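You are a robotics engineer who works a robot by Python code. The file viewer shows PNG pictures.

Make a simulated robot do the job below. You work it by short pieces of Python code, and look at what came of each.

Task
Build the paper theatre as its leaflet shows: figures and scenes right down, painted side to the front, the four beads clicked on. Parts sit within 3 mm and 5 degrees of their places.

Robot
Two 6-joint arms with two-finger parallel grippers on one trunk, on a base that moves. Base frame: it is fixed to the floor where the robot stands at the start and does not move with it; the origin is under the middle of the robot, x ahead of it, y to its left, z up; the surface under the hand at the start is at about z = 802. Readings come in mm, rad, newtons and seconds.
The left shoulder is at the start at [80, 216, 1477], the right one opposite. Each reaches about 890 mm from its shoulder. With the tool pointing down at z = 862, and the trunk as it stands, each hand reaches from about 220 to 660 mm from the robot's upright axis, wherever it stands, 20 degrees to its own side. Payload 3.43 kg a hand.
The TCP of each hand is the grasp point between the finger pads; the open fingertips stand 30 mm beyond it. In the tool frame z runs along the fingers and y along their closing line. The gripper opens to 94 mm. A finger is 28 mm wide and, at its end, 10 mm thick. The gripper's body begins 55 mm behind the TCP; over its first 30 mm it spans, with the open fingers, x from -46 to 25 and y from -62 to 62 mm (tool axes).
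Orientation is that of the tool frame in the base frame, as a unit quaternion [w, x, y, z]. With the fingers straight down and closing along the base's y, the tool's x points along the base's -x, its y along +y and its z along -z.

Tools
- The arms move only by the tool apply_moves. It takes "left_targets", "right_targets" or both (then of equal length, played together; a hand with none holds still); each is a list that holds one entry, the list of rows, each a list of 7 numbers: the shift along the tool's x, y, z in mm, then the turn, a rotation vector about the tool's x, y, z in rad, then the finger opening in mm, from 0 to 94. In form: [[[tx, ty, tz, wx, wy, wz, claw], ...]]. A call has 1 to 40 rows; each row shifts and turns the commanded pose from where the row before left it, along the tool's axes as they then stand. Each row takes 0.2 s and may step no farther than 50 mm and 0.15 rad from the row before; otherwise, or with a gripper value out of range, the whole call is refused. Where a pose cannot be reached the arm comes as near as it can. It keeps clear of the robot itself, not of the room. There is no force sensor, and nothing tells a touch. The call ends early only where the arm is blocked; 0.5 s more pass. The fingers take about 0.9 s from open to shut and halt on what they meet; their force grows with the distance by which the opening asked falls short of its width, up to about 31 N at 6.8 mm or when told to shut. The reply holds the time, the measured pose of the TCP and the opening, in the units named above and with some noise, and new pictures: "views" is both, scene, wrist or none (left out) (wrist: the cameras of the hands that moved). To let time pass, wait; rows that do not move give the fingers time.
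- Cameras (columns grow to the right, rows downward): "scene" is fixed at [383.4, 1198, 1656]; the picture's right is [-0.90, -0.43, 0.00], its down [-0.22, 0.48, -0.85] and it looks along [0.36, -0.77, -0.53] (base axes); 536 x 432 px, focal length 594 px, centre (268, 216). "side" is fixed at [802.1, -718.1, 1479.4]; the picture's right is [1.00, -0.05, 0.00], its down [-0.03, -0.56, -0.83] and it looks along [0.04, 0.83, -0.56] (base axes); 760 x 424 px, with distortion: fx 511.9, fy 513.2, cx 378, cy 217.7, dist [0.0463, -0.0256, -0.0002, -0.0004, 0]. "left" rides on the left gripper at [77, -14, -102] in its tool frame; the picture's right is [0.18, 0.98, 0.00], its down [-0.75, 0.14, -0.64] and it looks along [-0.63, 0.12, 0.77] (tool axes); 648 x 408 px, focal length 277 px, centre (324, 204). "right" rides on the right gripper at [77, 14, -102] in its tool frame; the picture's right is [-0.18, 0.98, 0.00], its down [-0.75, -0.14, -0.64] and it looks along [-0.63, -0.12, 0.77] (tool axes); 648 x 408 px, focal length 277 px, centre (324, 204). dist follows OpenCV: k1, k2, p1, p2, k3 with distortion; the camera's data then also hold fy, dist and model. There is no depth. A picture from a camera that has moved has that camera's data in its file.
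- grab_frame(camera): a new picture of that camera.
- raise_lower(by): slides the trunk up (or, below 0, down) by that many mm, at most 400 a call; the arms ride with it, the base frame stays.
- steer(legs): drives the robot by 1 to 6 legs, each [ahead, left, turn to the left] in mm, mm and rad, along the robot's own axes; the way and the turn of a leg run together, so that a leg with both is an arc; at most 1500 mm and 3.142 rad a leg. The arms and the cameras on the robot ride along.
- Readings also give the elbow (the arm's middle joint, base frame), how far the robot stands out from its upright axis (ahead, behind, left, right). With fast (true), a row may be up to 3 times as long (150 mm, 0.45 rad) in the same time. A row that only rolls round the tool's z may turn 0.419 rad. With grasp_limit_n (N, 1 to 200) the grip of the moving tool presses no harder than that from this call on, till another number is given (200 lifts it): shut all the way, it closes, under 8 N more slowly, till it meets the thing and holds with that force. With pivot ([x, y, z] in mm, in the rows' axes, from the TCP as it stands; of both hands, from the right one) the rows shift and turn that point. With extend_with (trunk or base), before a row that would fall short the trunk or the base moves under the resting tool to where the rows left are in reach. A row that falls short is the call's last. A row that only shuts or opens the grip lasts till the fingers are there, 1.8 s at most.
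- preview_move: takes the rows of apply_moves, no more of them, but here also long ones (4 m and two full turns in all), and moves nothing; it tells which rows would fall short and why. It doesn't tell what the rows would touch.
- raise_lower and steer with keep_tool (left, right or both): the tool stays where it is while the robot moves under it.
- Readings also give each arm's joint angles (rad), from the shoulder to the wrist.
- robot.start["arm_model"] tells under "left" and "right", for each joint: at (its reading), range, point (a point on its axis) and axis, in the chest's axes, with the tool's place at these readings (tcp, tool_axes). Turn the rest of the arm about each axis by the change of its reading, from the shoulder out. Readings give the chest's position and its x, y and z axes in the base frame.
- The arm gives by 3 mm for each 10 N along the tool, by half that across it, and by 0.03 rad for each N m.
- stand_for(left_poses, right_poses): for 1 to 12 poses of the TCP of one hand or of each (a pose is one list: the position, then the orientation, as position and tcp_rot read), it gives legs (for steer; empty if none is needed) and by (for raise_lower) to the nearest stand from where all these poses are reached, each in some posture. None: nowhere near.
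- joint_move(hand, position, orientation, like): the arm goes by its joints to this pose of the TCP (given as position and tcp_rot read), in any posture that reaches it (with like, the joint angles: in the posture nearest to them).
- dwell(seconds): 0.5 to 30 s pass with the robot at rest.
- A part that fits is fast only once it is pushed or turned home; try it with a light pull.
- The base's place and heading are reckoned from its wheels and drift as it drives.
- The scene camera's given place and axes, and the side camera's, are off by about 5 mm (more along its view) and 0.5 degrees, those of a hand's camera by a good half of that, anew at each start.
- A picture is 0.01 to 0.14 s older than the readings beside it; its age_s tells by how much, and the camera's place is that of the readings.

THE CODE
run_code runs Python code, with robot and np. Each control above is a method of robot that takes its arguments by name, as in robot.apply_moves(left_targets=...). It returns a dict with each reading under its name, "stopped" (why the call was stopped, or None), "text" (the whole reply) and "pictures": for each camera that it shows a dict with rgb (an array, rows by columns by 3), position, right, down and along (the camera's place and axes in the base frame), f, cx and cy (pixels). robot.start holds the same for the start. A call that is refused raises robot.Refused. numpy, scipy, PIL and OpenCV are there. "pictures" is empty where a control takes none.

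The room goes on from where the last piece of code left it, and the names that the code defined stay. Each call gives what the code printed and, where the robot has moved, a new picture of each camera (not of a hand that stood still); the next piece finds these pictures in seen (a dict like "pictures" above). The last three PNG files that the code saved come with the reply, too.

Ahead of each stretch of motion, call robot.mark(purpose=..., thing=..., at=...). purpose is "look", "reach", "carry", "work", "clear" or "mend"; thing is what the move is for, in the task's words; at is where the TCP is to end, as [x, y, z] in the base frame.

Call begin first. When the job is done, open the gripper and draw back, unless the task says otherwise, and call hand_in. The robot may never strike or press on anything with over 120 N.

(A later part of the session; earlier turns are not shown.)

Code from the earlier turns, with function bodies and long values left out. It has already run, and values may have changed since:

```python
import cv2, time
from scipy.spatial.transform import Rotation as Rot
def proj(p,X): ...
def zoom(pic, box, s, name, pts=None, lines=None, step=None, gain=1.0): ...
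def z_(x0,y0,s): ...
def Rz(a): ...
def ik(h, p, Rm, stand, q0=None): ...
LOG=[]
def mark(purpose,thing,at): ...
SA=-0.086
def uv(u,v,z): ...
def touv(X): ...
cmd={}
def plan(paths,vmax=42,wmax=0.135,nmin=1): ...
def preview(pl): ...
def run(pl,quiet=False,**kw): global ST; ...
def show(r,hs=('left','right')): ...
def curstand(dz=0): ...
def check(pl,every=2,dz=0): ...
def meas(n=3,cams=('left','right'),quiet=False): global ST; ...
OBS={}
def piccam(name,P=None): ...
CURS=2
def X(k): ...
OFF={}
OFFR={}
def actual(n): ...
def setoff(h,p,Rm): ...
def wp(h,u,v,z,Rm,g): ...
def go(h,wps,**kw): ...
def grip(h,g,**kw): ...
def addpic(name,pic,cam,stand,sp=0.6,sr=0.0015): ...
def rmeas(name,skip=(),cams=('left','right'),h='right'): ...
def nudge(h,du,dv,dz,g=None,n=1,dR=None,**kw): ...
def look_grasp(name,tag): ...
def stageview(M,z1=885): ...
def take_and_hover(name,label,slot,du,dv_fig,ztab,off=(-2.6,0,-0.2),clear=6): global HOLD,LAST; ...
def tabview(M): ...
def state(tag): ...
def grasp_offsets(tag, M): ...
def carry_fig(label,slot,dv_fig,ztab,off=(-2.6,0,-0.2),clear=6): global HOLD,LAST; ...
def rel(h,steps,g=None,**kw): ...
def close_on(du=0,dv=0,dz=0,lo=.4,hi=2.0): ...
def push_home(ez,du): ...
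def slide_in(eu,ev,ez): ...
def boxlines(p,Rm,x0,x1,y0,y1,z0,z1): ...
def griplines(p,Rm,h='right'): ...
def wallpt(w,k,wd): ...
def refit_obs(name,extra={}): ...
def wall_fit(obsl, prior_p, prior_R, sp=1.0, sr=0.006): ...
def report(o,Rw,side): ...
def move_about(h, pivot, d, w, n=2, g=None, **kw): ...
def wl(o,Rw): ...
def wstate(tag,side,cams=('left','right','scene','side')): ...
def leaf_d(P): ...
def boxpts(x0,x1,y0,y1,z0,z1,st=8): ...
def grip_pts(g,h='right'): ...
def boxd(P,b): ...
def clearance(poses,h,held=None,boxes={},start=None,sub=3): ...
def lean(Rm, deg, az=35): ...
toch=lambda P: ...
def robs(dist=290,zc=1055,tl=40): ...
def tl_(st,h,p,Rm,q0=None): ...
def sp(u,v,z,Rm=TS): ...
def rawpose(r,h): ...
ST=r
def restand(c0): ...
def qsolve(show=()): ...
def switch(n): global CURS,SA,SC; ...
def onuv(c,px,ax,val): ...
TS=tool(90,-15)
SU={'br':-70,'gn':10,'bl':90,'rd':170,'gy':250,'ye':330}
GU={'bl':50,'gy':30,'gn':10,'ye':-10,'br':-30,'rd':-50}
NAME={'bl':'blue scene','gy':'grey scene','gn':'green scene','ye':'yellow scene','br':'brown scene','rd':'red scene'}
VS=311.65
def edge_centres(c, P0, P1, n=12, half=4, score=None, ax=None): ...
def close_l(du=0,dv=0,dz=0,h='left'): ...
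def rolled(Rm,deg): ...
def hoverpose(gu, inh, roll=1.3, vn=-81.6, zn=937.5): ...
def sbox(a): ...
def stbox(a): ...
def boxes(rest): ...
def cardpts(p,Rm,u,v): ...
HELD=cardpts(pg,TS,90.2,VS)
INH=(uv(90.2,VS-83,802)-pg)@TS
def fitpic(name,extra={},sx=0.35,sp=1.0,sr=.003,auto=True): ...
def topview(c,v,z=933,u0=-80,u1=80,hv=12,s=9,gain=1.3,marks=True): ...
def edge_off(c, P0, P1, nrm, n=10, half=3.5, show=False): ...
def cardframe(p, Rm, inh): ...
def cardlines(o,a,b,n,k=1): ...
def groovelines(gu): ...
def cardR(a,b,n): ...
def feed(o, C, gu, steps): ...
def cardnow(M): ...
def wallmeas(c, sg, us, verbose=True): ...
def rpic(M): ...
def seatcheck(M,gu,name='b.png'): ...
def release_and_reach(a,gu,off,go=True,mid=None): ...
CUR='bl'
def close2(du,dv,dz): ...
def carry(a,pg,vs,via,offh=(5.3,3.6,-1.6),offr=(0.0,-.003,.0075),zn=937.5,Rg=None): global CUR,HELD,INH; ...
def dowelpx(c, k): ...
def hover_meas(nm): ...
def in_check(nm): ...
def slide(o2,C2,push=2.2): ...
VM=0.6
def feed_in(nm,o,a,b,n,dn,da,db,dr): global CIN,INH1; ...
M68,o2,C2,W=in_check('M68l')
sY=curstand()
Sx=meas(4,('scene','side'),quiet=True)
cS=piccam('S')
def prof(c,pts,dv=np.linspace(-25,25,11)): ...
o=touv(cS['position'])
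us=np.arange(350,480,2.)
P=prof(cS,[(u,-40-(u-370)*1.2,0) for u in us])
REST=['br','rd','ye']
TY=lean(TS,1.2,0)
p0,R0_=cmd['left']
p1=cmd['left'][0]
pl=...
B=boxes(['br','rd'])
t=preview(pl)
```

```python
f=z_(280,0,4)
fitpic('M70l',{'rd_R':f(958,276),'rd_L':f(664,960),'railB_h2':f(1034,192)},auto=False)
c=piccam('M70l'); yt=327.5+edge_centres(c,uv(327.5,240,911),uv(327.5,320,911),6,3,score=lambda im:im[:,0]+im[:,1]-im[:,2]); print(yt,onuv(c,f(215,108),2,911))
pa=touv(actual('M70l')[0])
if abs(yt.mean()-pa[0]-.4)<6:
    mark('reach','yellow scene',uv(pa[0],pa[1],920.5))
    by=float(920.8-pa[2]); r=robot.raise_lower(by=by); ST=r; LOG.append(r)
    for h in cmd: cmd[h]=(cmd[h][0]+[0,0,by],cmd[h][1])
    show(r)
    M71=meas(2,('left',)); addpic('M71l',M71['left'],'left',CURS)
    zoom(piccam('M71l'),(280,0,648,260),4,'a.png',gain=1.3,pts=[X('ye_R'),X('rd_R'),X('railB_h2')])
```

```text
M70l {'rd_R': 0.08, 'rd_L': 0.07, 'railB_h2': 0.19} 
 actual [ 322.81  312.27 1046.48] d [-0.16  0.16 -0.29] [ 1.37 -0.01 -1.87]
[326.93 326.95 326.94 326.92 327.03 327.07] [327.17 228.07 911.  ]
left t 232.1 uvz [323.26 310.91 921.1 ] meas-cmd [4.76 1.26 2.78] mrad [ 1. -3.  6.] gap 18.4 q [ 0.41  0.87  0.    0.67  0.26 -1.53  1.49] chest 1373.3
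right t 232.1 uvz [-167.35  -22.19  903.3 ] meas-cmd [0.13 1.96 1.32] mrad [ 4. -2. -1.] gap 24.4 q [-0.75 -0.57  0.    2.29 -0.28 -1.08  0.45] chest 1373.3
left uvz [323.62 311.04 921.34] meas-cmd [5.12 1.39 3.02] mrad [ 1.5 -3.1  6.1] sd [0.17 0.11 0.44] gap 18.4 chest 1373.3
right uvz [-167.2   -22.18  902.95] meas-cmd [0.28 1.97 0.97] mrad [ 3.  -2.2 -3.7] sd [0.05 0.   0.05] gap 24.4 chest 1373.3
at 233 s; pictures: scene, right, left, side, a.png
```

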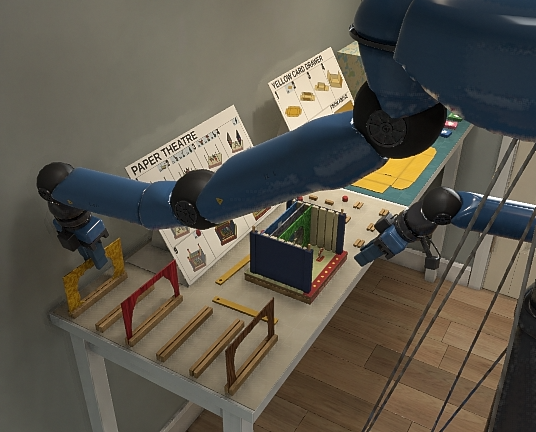

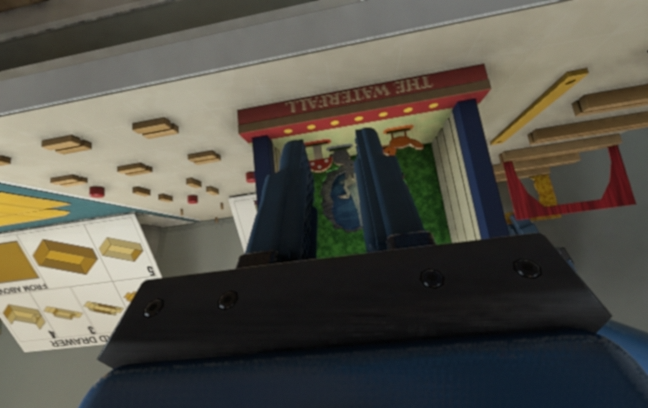

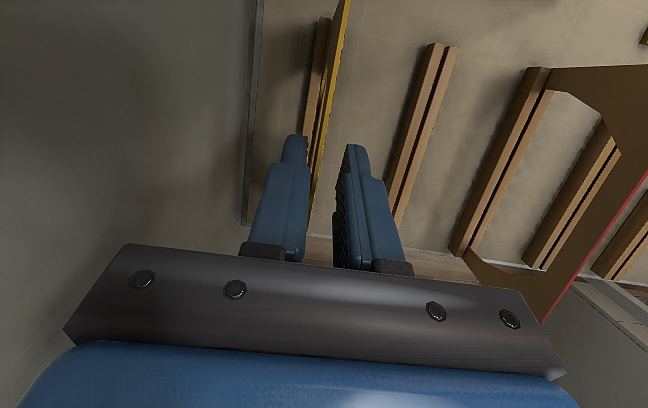

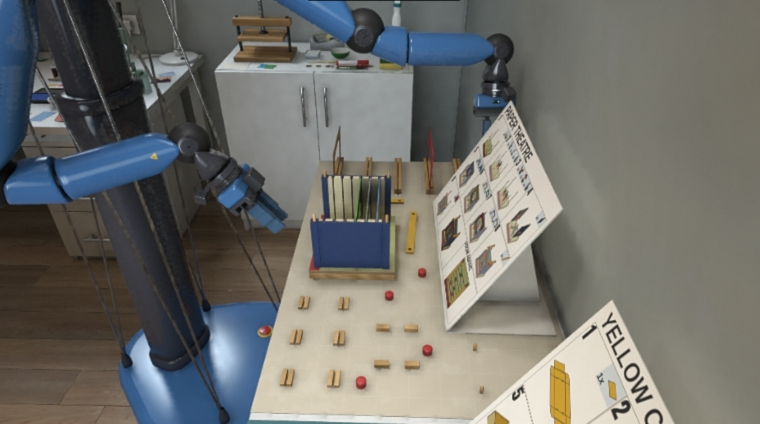

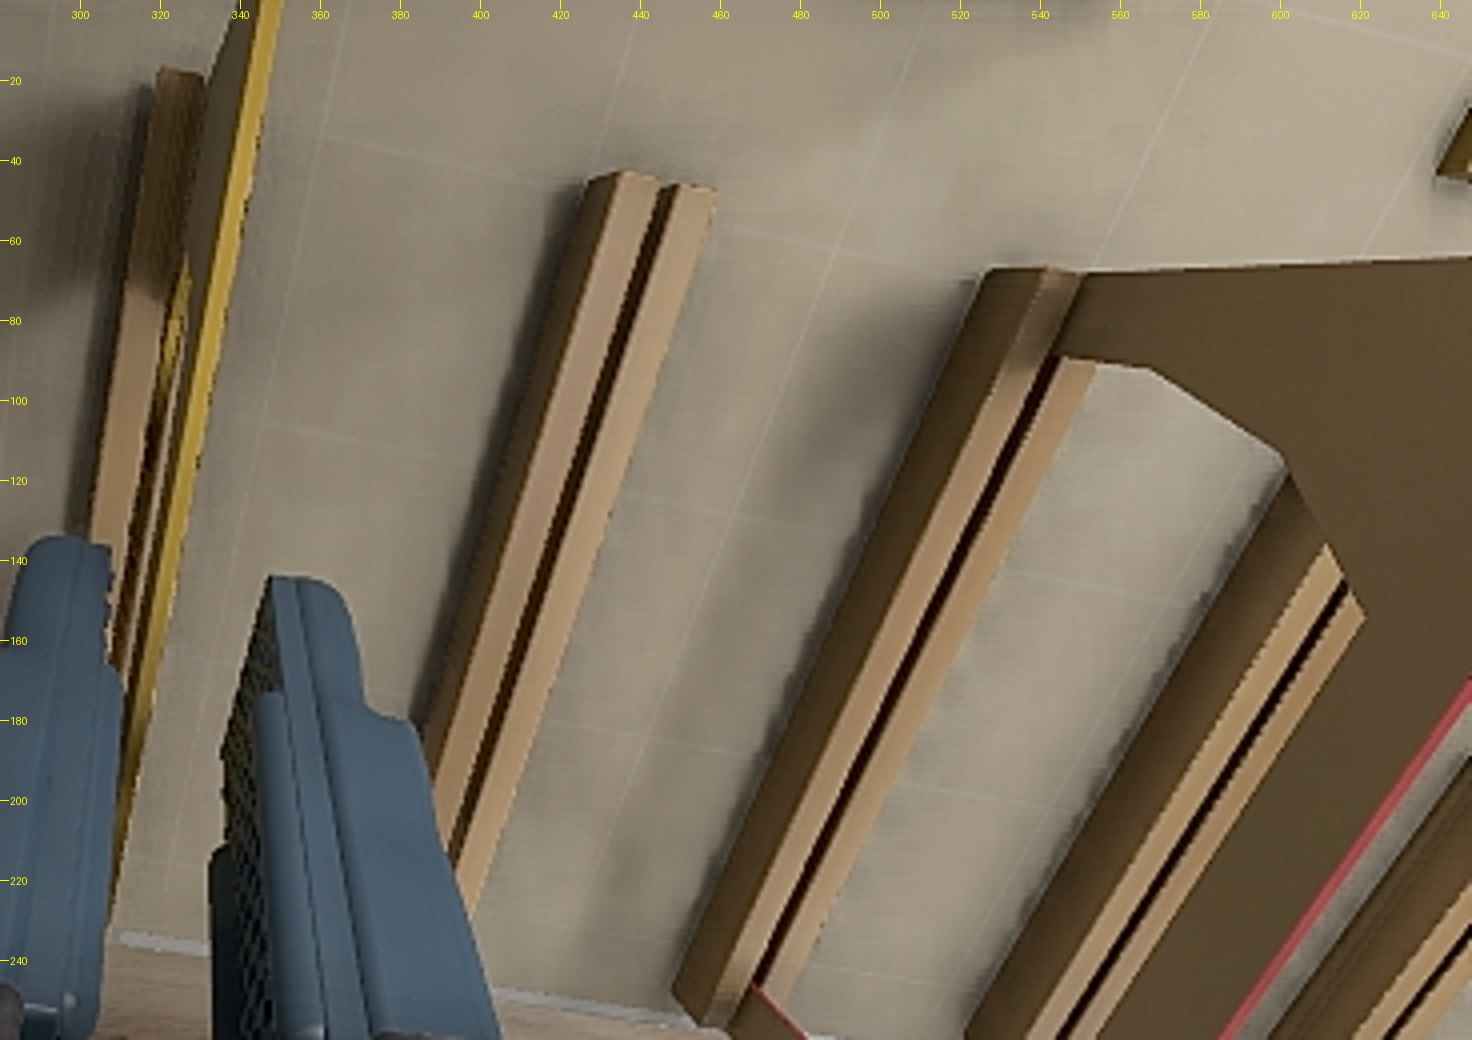

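```python
c=piccam('M71l'); yt=327.5+edge_centres(c,uv(327.5,250,911),uv(327.5,295,911),6,3,score=lambda im:im[:,0]+im[:,1]-im[:,2]); print(yt)
p,Rm=actual('M71l'); pa=touv(p); print('lean',(Rm@TS.T@[0,0,1])@Rz(SA),'yaw',Rot.from_matrix(Rm@TS.T).as_rotvec()@Rz(SA))
du=yt.mean()-0.2-pa[0]; print(du)
p0,R0_=cmd['left']; p1=p0+Rz(SA)@[du,0,-.5]; R1=Rz(-.003)@R0_
run({'left':[(p1,R1,10),(p1,R1,0)]})
M72=meas(2,('left',)); addpic('M72l',M72['left'],'left',CURS)
zoom(M72['left'],(240,0,420,200),5,'a.png',gain=1.3)
if .4<ST['left_finger_gap']<2:
    mark('carry','yellow scene',uv(327,VS,1046))
    by=float(1499.0-ST['chest position'][2]); r=robot.raise_lower(by=by); ST=r; LOG.append(r)
    for h in cmd: cmd[h]=(cmd[h][0]+[0,0,by],cmd[h][1])
    show(r)
```

```text
[327.59 327.56 327.63 327.61 327.63 327.46]
lean [-0.03 -0.    1.  ] yaw [ 0.   -0.03  0.  ]
3.765701932326067
left t 233.9 uvz [325.2  313.25 920.4 ] meas-cmd [2.93 3.6  2.58] mrad [ 2. -2.  3.] gap 1.2 q [ 0.41  0.89  0.    0.62  0.26 -1.51  1.48] chest 1373.3
left uvz [325.83 312.99 920.44] meas-cmd [3.56 3.34 2.62] mrad [ 2.3 -2.5  2.6] sd [0.51 0.31 0.04] gap 1.2 chest 1373.3
right uvz [-167.25  -22.18  902.8 ] meas-cmd [0.23 1.97 0.82] mrad [ 3.  -2.2 -3.7] sd [0. 0. 0.] gap 24.4 chest 1373.3
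left t 237.0 uvz [ 327.42  313.01 1046.5 ] meas-cmd [5.16 3.36 2.98] mrad [ 3. -2.  0.] gap 1.2 q [ 0.41  0.89  0.    0.62  0.26 -1.51  1.48] chest 1497.9
right t 237.0 uvz [-167.35  -22.19 1026.  ] meas-cmd [ 0.13  1.96 -1.68] mrad [ 5. -0. -3.] gap 24.4 q [-0.75 -0.57  0.    2.29 -0.28 -1.08  0.45] chest 1497.9
at 237 s; pictures: scene, right, left, side, a.png
```

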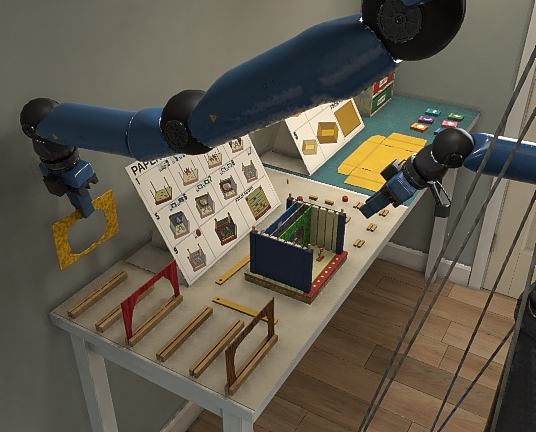

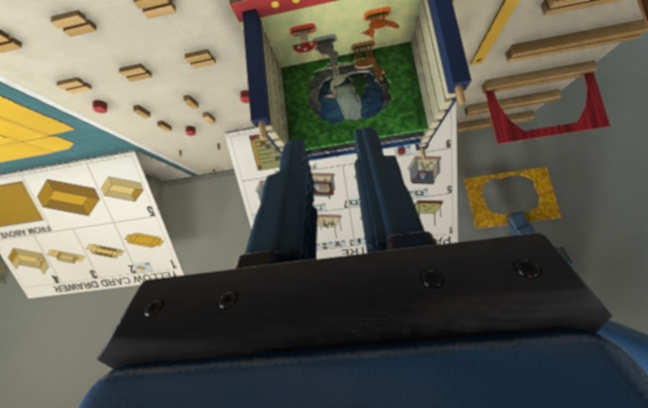

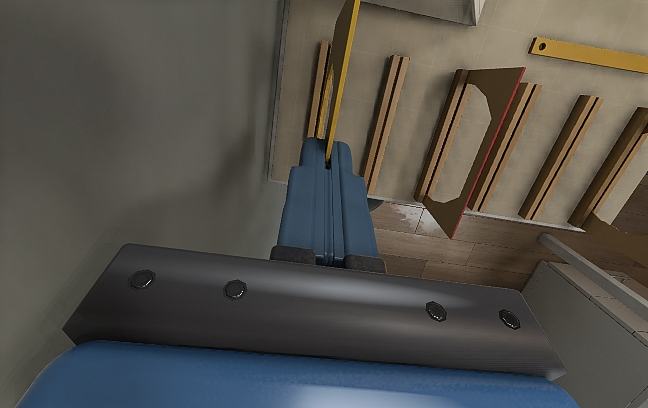

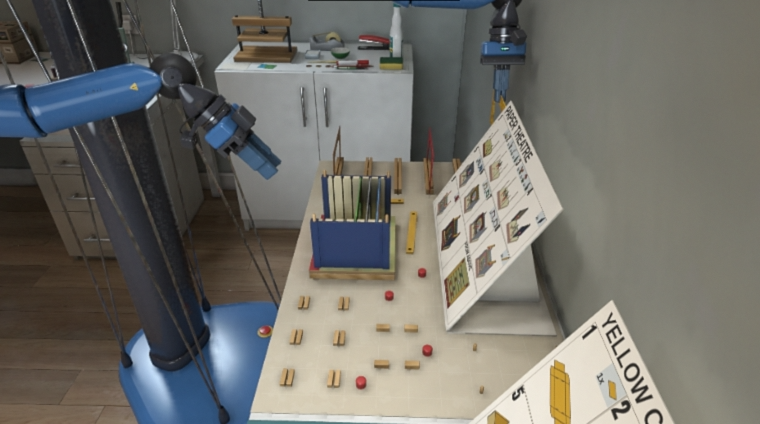

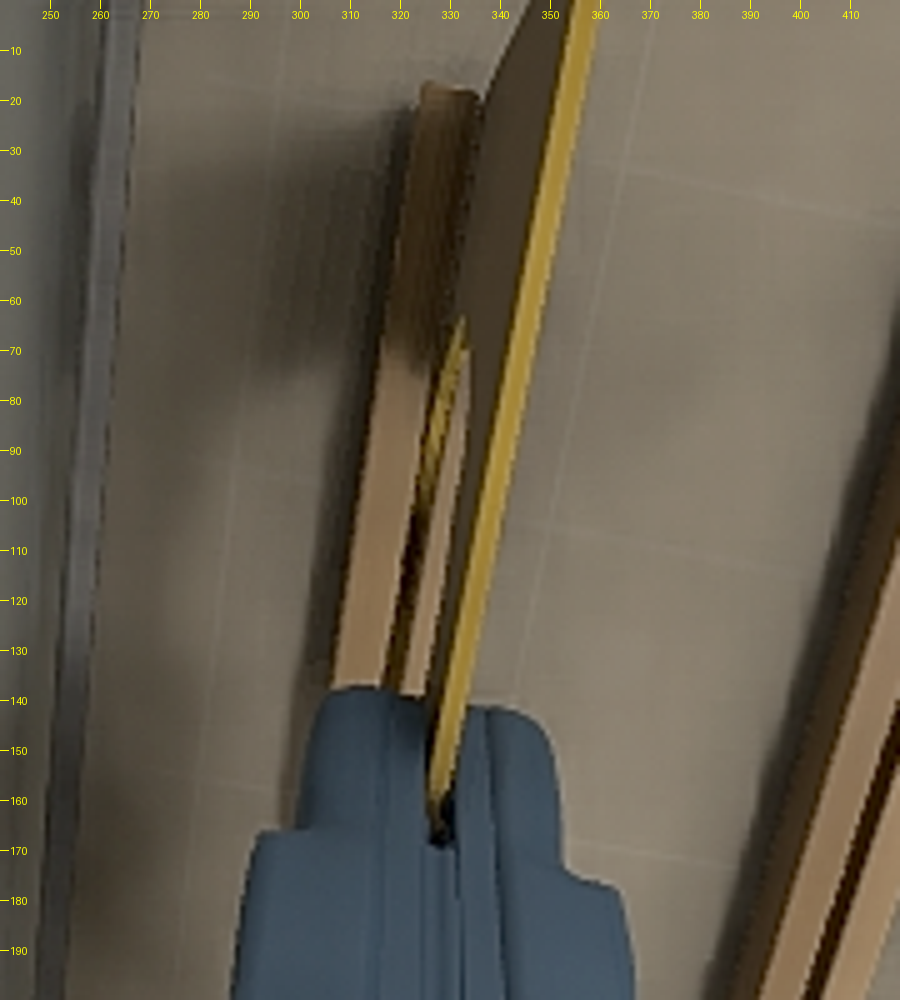

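```python
def match_px(imgA,imgB,px,r=9,srch=7,up=6):
    A=cv2.cvtColor(imgA,cv2.COLOR_RGB2GRAY).astype(np.float32); B=cv2.cvtColor(imgB,cv2.COLOR_RGB2GRAY).astype(np.float32)
    def patch(I,c,r):
        g=(np.arange(-r*up,r*up+1)/up).astype(np.float32); xx,yy=np.meshgrid(g+np.float32(c[0]-.5),g+np.float32(c[1]-.5)); return cv2.remap(I,xx,yy,cv2.INTER_CUBIC,borderMode=cv2.BORDER_REPLICATE)
    R_=cv2.matchTemplate(patch(B,px,r+srch),patch(A,px,r),cv2.TM_CCOEFF_NORMED); j,i=np.unravel_index(R_.argmax(),R_.shape)
    def sub(a,b,c): return .5*(a-c)/(a-2*b+c) if a-2*b+c<0 else 0
    dx=i+(sub(*R_[j,i-1:i+2]) if 0<i<R_.shape[1]-1 else 0); dy=j+(sub(*R_[j-1:j+2,i]) if 0<j<R_.shape[0]-1 else 0)
    return np.array(px)+np.array([dx,dy])/up-srch,float(R_.max())
RREF='M54r'
def refit_right(nm,M,ref='M54r',keys=('top_FR','top_FL','bead1','bead2','bead3','bead4','railB_h2','blk1','blk2','blk3','dot0')):
    global RREF
    addpic(nm,M['right'],'right',CURS); c0=piccam(ref); ex={}
    for k in keys:
        px=proj(c0,X(k))[0]
        if 3<px[0]<640 and 3<px[1]<400:
            q,s=match_px(c0['rgb'],M['right']['rgb'],px,r=6)
            if s>.9: ex[k]=q
    fitpic(nm,ex,sx=.15,auto=False); RREF=nm
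    for k in ex: OBS.pop((nm,k),None)
def rpic(M):
    c=dict(piccam(RREF)); c['rgb']=M['right']['rgb']; return c
M73=meas(3,('left','right'),quiet=True); refit_right('M73r',M73); print(touv(actual('M54r')[0]))
def carry(a,pg,vs,via,offh=(5.3,3.6,-1.6),offr=(0.0,-.003,.0075),zn=937.5,lift=27):
    global HELD,INH,CUR
    gu=GU[a]; HELD=cardpts(pg,TS,touv(pg)[0],vs); INH=(uv(touv(pg)[0],vs-83,802.2)-pg)@TS
    p0,R0_=cmd['left']
    OFF['left']=Rz(SA)@np.array(offh,float); OFFR['left']=Rot.from_rotvec(Rz(SA)@np.array(offr)).as_matrix()
    hp,hR=hoverpose(gu-.15,INH,vn=VM-83+1,zn=zn)
    k=1 if gu>-20 else .6
    w=([(p0+[0,0,lift],R0_,0)] if lift else [])+[wp('left',*x) for x in via]+[wp('left',gu-3*k,205,1064,lean(TS,4,0),0),wp('left',gu-4*k,100,1069,lean(hR,2,0),0),wp('left',*touv(hp),hR,0)]
    pl=plan({'left':w},vmax=38); CUR=a
    clearance(pl['left'],'left',HELD,boxes([k for k in REST if k!=a]))
    return pl,hp
pl,hp=carry('ye',uv(327,313.0,920.6),311.3,[(215,306,1051,lean(TS,2,0),0),(95,280,1055,lean(TS,4,0),0)],offh=(7,3.5,-1.6),offr=(.001,-.004,.005),lift=0)
check(pl,2); t=preview(pl); print(t)
if t.startswith('every'):
    mark('carry','yellow scene',hp); run(pl)
    M74,(o,a,b,n),W=hover_meas('M74l')
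```

```text
M73r {'top_FR': 0.21, 'top_FL': 0.17, 'bead2': 0.36, 'bead3': 0.04, 'bead4': 0.11, 'railB_h2': 0.2, 'blk1': 0.02, 'blk2': 0.1, 'blk3': 0.2, 'dot0': 0.17} 
 actual [-166.43  -21.23 1027.23] d [0.71 0.73 0.51] [1.8  3.31 0.39]
[-167.07  -21.41 1027.48]
{'held/leaflet': (35.5, 3), 'held/wallL': (7.8, 16), 'held/wallR': (4.4, 16), 'held/FL': (53.1, 14), 'held/FR': (53.1, 16), 'held/rd': (23.2, 4)}
left 0 [ 300.4   309.29 1045.68] tip [ 301.01  301.5  1016.71] q [ 0.41  0.76  0.    0.88  0.26 -1.63  1.51] err 0.0 elb [ 331.95  325.99 -238.18]
left 2 [ 227.55  304.36 1051.54] tip [ 228.34  296.56 1022.58] q [ 0.41  0.5   0.    1.36  0.27 -1.83  1.57] err 0.0 elb [ 267.49  297.89 -300.82]
left 4 [ 155.05  294.53 1054.41] tip [ 156.37  286.72 1025.47] q [ 0.4   0.29  0.    1.69  0.28 -1.93  1.61] err 0.0 elb [ 206.14  269.51 -337.09]
left 6 [  84.47  275.27 1056.78] tip [  86.34  267.47 1027.87] q [ 0.36  0.09  0.    1.96  0.29 -1.98  1.66] err 0.0 elb [ 145.09  240.47 -357.25]
left 8 [  17.99  245.05 1061.03] tip [  19.86  237.25 1032.12] q [ 0.27 -0.08  0.    2.16  0.28 -1.99  1.76] err 0.0 elb [  88.06  217.96 -363.93]
left 10 [ -20.27  188.43 1066.56] tip [ -18.45  180.66 1037.64] q [ 0.05 -0.15  0.    2.25  0.25 -1.96  1.96] err 0.0 elb [  63.71  214.88 -363.69]
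left 12 [ -20.97  115.27 1070.35] tip [ -19.92  108.03 1041.25] q [-0.18 -0.04  0.    2.16  0.21 -1.96  2.18] err 0.0 elb [ 100.56  211.76 -363.41]
left 14 [ -19.65   42.2  1066.8 ] tip [ -19.32   35.15 1037.64] q [-0.36  0.08  0.    2.01  0.19 -1.92  2.34] err 0.0 elb [ 141.12  192.84 -358.08]
left 16 [ -17.15   -2.91 1059.39] tip [ -17.3   -10.04 1030.25] q [-0.43  0.16  0.    1.89  0.18 -1.87  2.41] err 0.0 elb [ 165.18  176.14 -351.63]
every row is in reach
left t 242.5 uvz [ -15.2     0.96 1063.4 ] meas-cmd [1.95 3.87 4.01] mrad [-3. -0.  2.] gap 1.2 q [-0.42  0.16  0.    1.9   0.18 -1.89  2.41] chest 1497.9
M74l {'dot0': 0.05, 'dot1': 0.04, 'dot2': 0.02, 'dot3': 0.01, 'dot4': 0.01, 'dot5': 0.05} 
 actual [ -13.51    0.71 1062.71] d [ 0.84  0.54 -0.45] [ 1.19 -2.07  0.17]
wall -1 du [-0.78  0.12 -0.01] w [13.45 14.45 14.12] outer [-84.79 -84.78 -84.77] inner [-77.74 -77.69 -77.68]
model near [-13.88 -81.54 942.6 ] far [-13.58  84.42 946.  ] lean [  1.84 -20.5  999.79] off [3.64 3.62 3.32]
R far edge [ 0.11  0.04 -0.09  0.11 -0.02 -0.2  -0.36  0.12  0.09  0.11]
R bottom [1.63 1.63 1.5  2.03 1.87] [1.05 0.97 0.95 1.46]
L near edge [1.19 3.04 1.64 0.56 0.07]
L bottom (as u) [-0.13 -0.1  -1.2  -0.86 -0.76  0.03]
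at 244 s; pictures: scene, left, side, a.png, b.png
```

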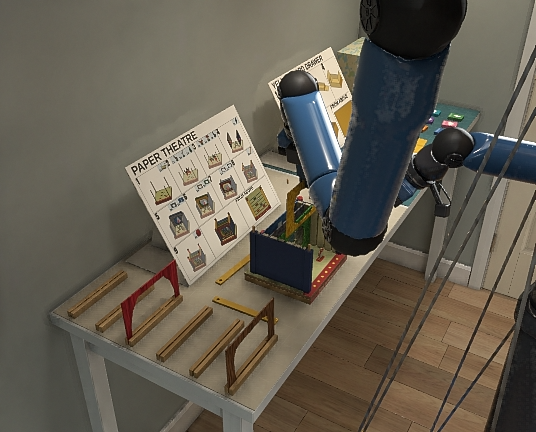

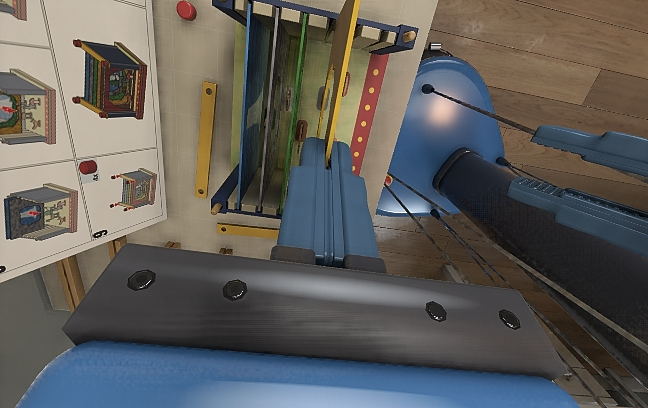

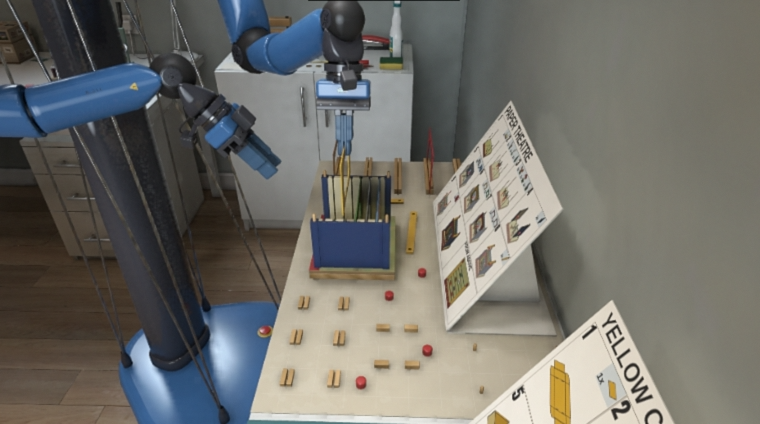

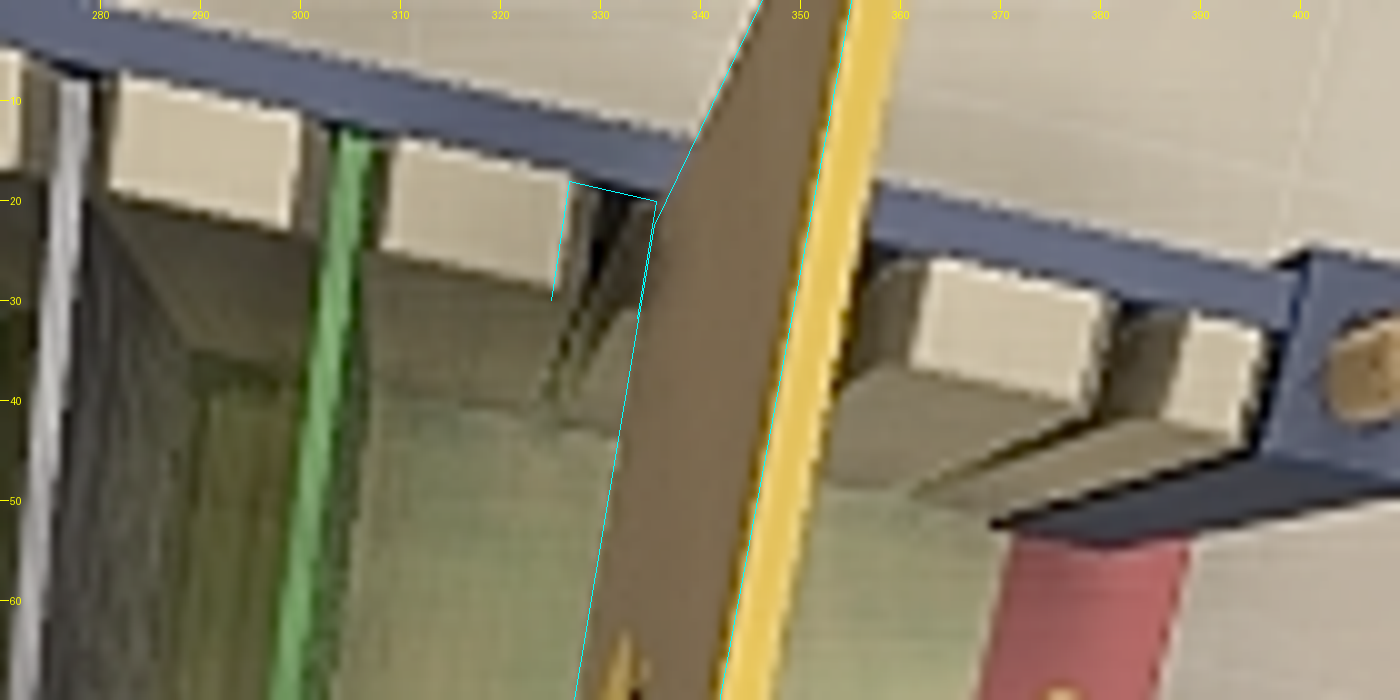

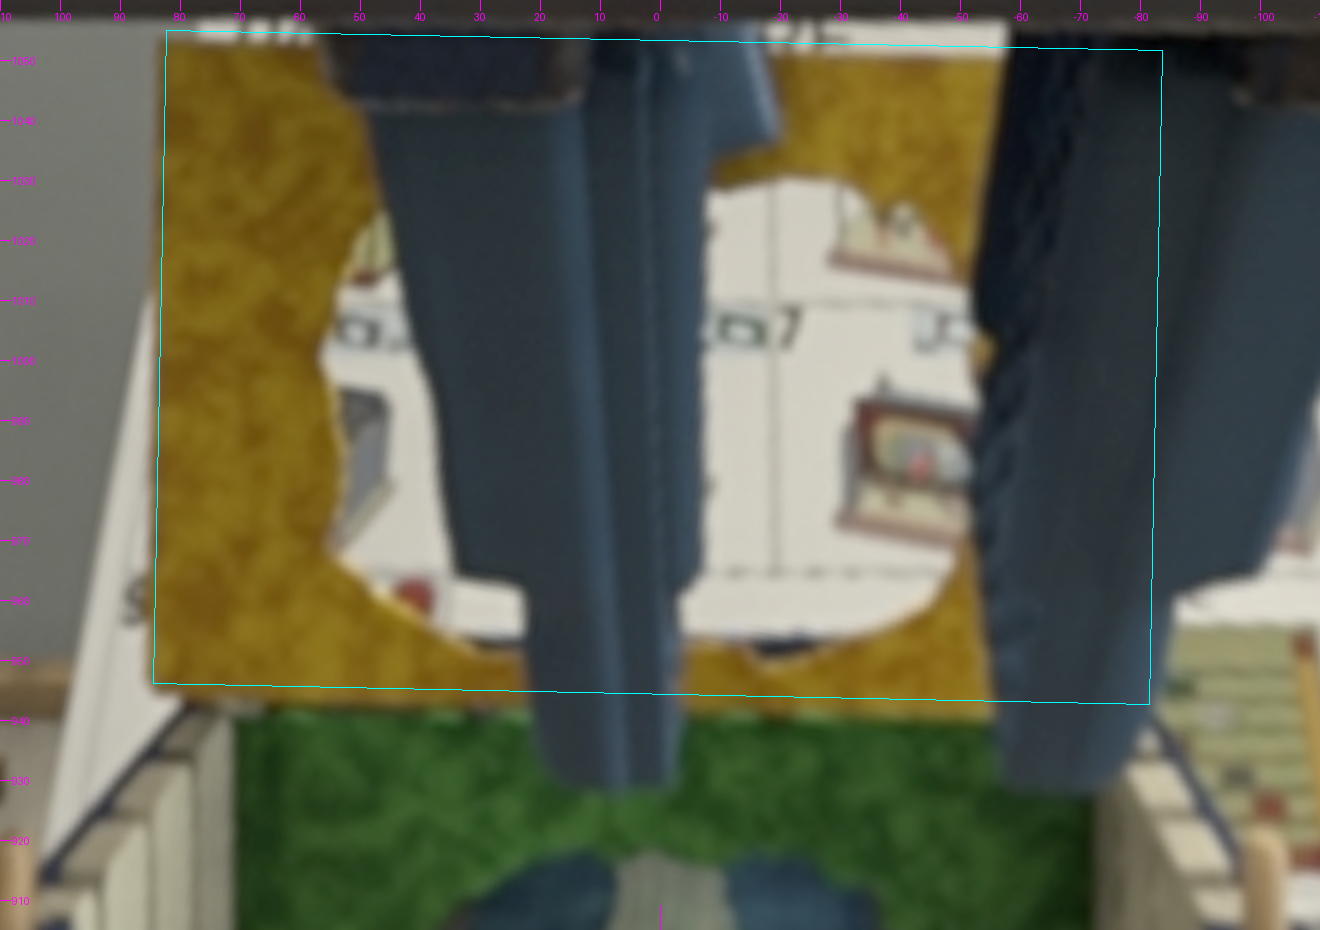

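```python
feed_in('M74l',o,a,b,n,0.1,0.2,-1.5,0.003)
M75,o2,C2,W=in_check('M75l')
```

```text
start near [-13.78 -81.31 941.1 ] roll 0.023496556879696456 [ 3.32 -0.09 -5.31]
left t 245.4 uvz [  -9.51    1.36 1034.1 ] meas-cmd [4.32 2.6  1.69] mrad [ 4. -1.  2.] gap 1.2 q [-0.41  0.14  0.    1.83  0.19 -1.78  2.38] chest 1498.3
M75l {'dot0': 0.02, 'dot1': 0.08, 'dot2': 0.08, 'dot3': 0.04, 'dot4': 0.03, 'dot5': 0.06} 
 actual [  -8.23    1.25 1034.36] d [ 0.93  0.65 -0.41] [ 1.14 -2.02 -0.29]
wall -1 du [0.29 0.62 0.55] w [13.35 13.24 13.21] outer [-84.83 -84.92 -83.85] inner [-77.78 -77.83 -77.86]
near [ -7.98 -82.75 914.1 ] far [ -7.79  83.25 915.3 ] top near [  -8.2   -83.53 1023.1 ] off [5.61 2.49 1.95]
R far edge [-0.05 -0.03 -0.03 -0.01 -0.04  0.08 -0.12]
R top [ 0.3   0.92 -0.02] [-0.38 -0.48]
at 246 s; pictures: scene, left, side, a.png, b.png
```

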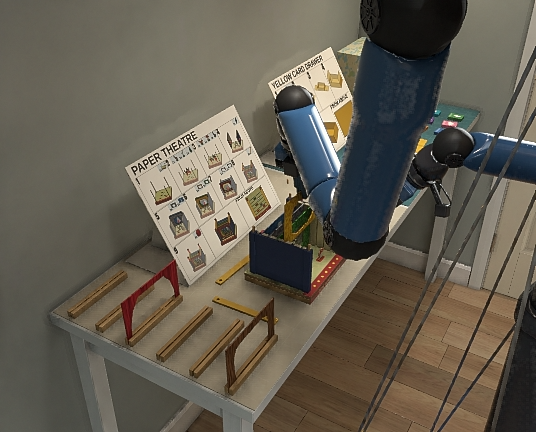

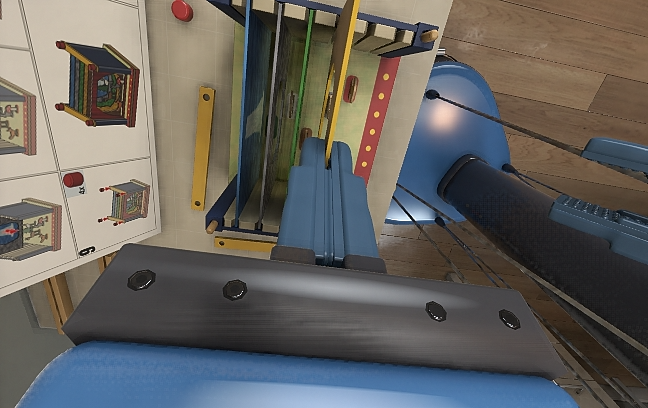

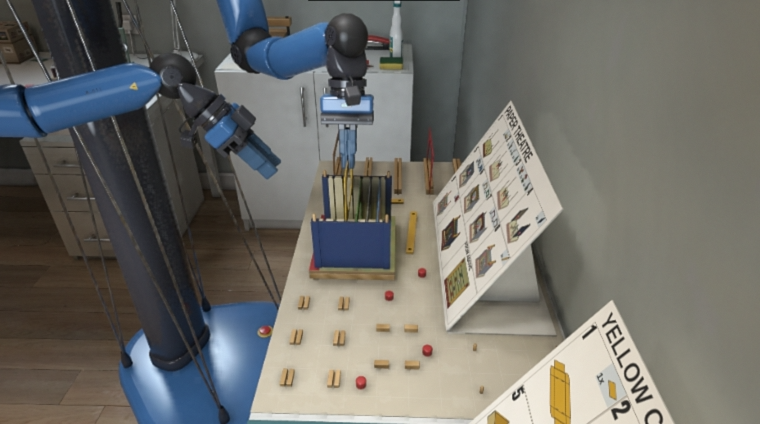

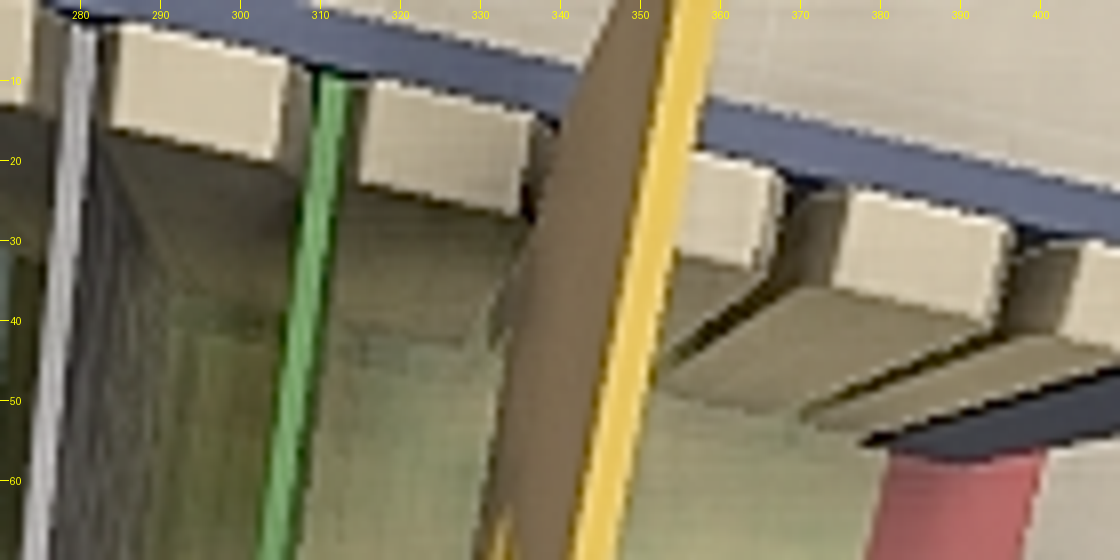

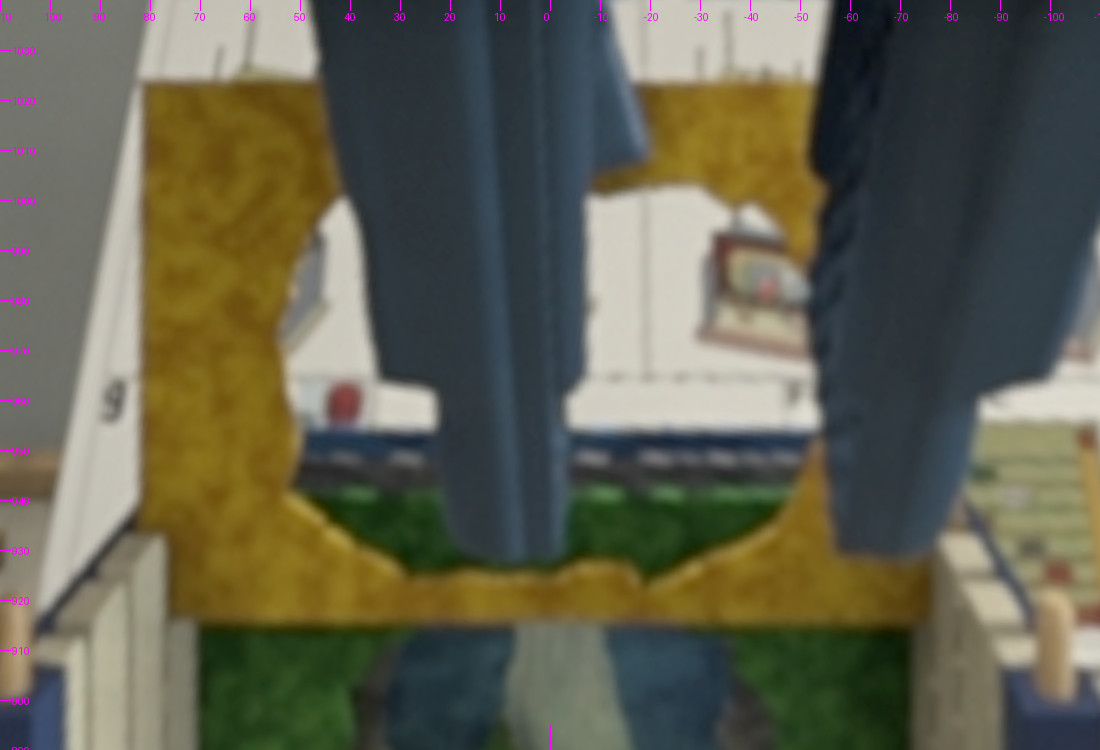

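```python
M76=slide(o2+Rz(SA)@[-.3,0,0],C2)
```

```text
left t 247.8 uvz [ -8.55   1.93 943.4 ] meas-cmd [6.96 1.98 4.47] mrad [ 7. -8.  0.] gap 1.2 q [-0.41  0.1   0.    1.59  0.19 -1.5   2.32] chest 1498.4
z blocked by 4.157884813997612 chest 1498.3
top z right [935.23 935.24 935.22 935.21] left [934.57 934.75]
at 249 s; pictures: scene, left, side, b.png, a.png
```

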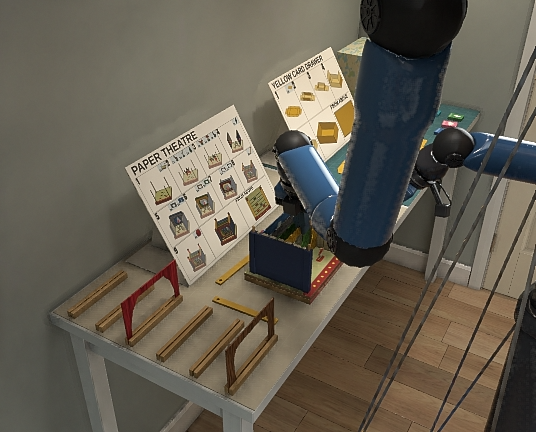

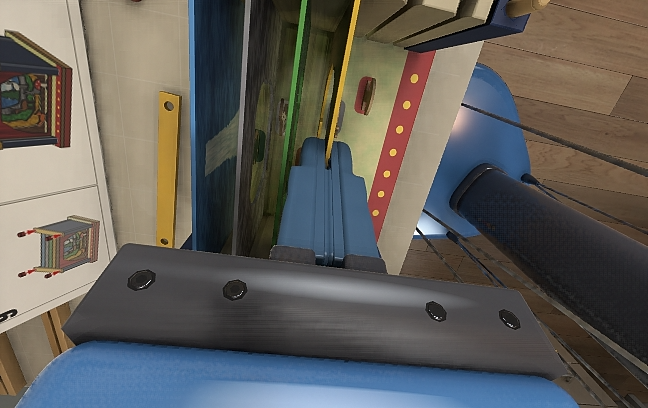

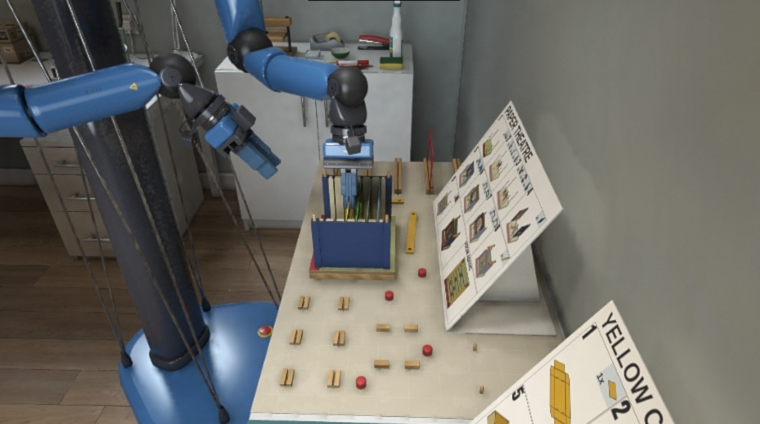

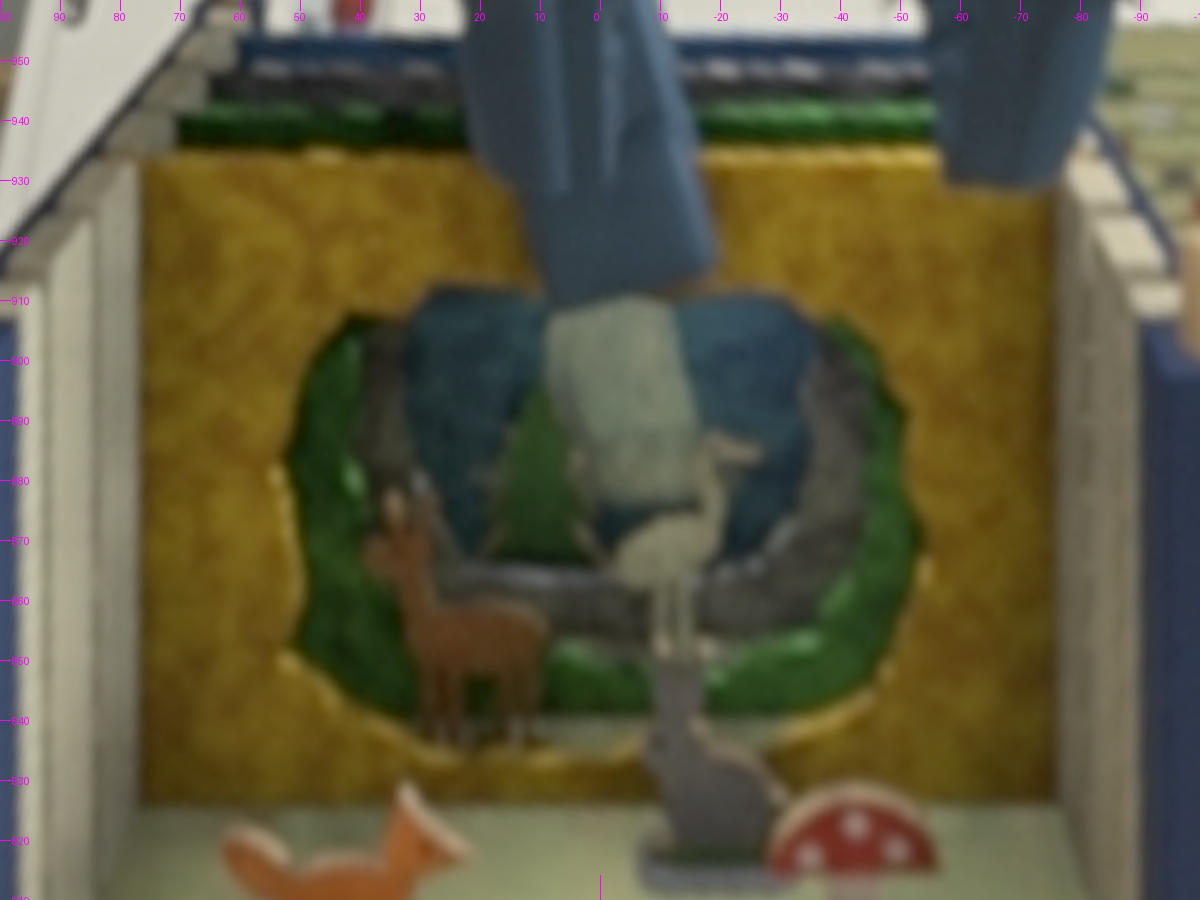

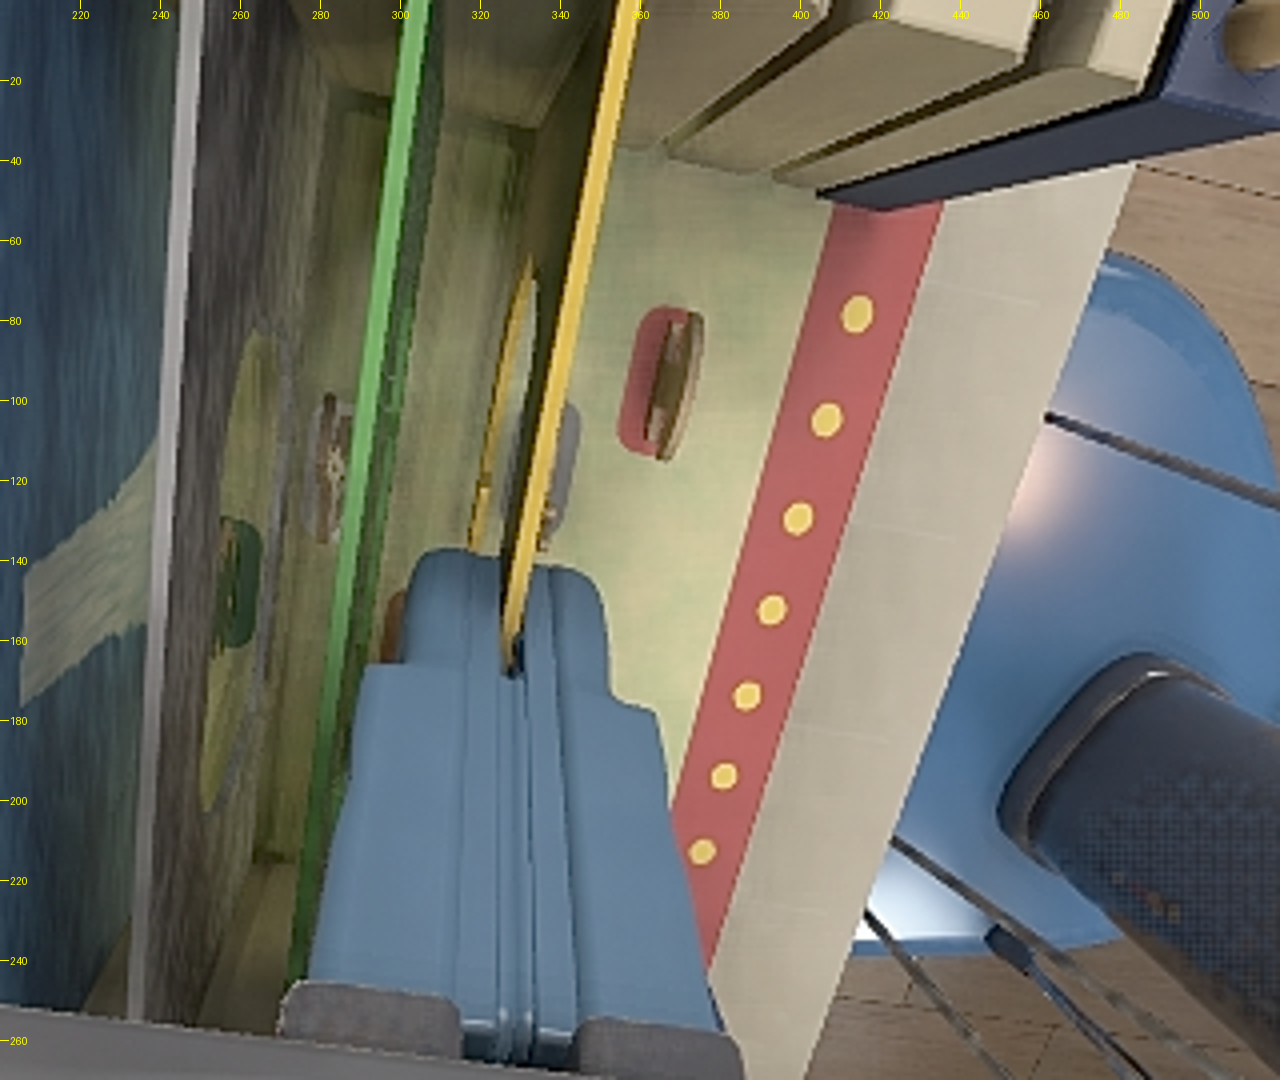

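```python
REST=['br','rd']
def release_and_reach(a,gu,off,g=20,du=1,mid=None):
    p0,R0_=cmd['left']
    mark('clear',NAME[CUR],uv(gu,2,990))
    run({'left':[(p0+[0,0,2.2],R0_,0),(p0+[0,0,2.2],R0_,9.5)]},quiet=True)
    print('gap',ST['left_finger_gap'])
    p1=cmd['left'][0]
    OFF['left']=Rz(SA)@np.array(off,float); OFFR['left']=Rot.from_rotvec(Rz(SA)@[.003,.000,.002]).as_matrix()
    su=SU[a]+du
    w=[(p1+[0,0,30],R0_,9.5),(p1+Rz(SA)@[0,8,48],R0_,10)]+[wp('left',(gu*.7+su*.3),170,1003,TS,g)]+[wp('left',su,VS-6,975,TS,g),wp('left',su,VS,948,TS,g),wp('left',su,VS,920.5,TS,g)]
    pl=plan({'left':w},vmax=42)
    B=boxes([k for k in REST if k!=a]); B['placed']=(gu+19,52,-83,83,823,932.4)
    clearance(pl['left'],'left',None,B)
    return pl
pl=release_and_reach('br',-10,(2.5,2.2,2.3),g=22)
check(pl,2); t=preview(pl); print(t)
if t.startswith('every') and ST['left_finger_gap']>7:
    mark('reach','brown scene',uv(-70,VS,920.5)); run(pl)
    M77=meas(2,('left','right')); addpic('M77l',M77['left'],'left',CURS)
    seatcheck(M77,-10)
    zoom(piccam('M77l'),(0,0,648,280),2.5,'a.png',gain=1.3,pts=[X('br_R'),X('railB_h1'),X('rd_R')])
```

```text
gap 10.2
{'hand/wallL': (34.2, 3), 'hand/wallR': (56.6, 0), 'hand/FL': (35.7, 3), 'hand/placed': (7.3, 0)}
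left 0 [-15.51  -0.05 964.03] tip [-15.64  -8.08 935.12] q [-0.41  0.09  0.    1.66  0.2  -1.57  2.34] err 0.0 elb [ 144.53  187.29 -357.08]
left 2 [-18.1   56.08 996.74] tip [-18.19  48.1  967.82] q [-0.3   0.    0.    1.87  0.22 -1.71  2.26] err 0.0 elb [ 115.31  204.55 -362.11]
left 4 [ -25.55  131.94 1000.34] tip [-25.58 124.07 971.39] q [-0.12 -0.12  0.    2.01  0.24 -1.76  2.09] err 0.0 elb [  71.67  216.62 -363.95]
left 6 [-39.57 206.76 998.88] tip [-39.59 198.91 969.93] q [ 0.11 -0.23  0.    2.11  0.26 -1.8   1.87] err 0.0 elb [  32.02  210.43 -360.88]
left 8 [-64.34 277.74 986.42] tip [-64.35 269.89 957.46] q [ 0.38 -0.33  0.    2.14  0.27 -1.82  1.6 ] err 0.0 elb [   2.95  184.76 -354.53]
left 10 [-71.5  309.45 935.37] tip [-71.52 301.6  906.42] q [ 0.52 -0.35  0.    2.    0.26 -1.69  1.42] err 0.0 elb [   2.75  171.43 -353.07]
left 11 [-71.5  309.45 918.2 ] tip [-71.52 301.6  889.25] q [ 0.52 -0.34  0.    1.94  0.26 -1.64  1.4 ] err 0.0 elb [   3.69  171.97 -353.34]
left hand would fall short: row 10, 11, 12 (row 10: the arm would meet the robot's body; short by 13.0 mm and 0.0 rad; no clear posture reaches the last pose from here; it does with the base 0.0 mm ahead and 100.0 to the left; it does with the tool turned by [-0.175, 0.192, -0.052] rad about the base axes; with extend_with the robot looks for a place from which the rows are in reach)
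at 250 s; pictures: scene, left, side
```

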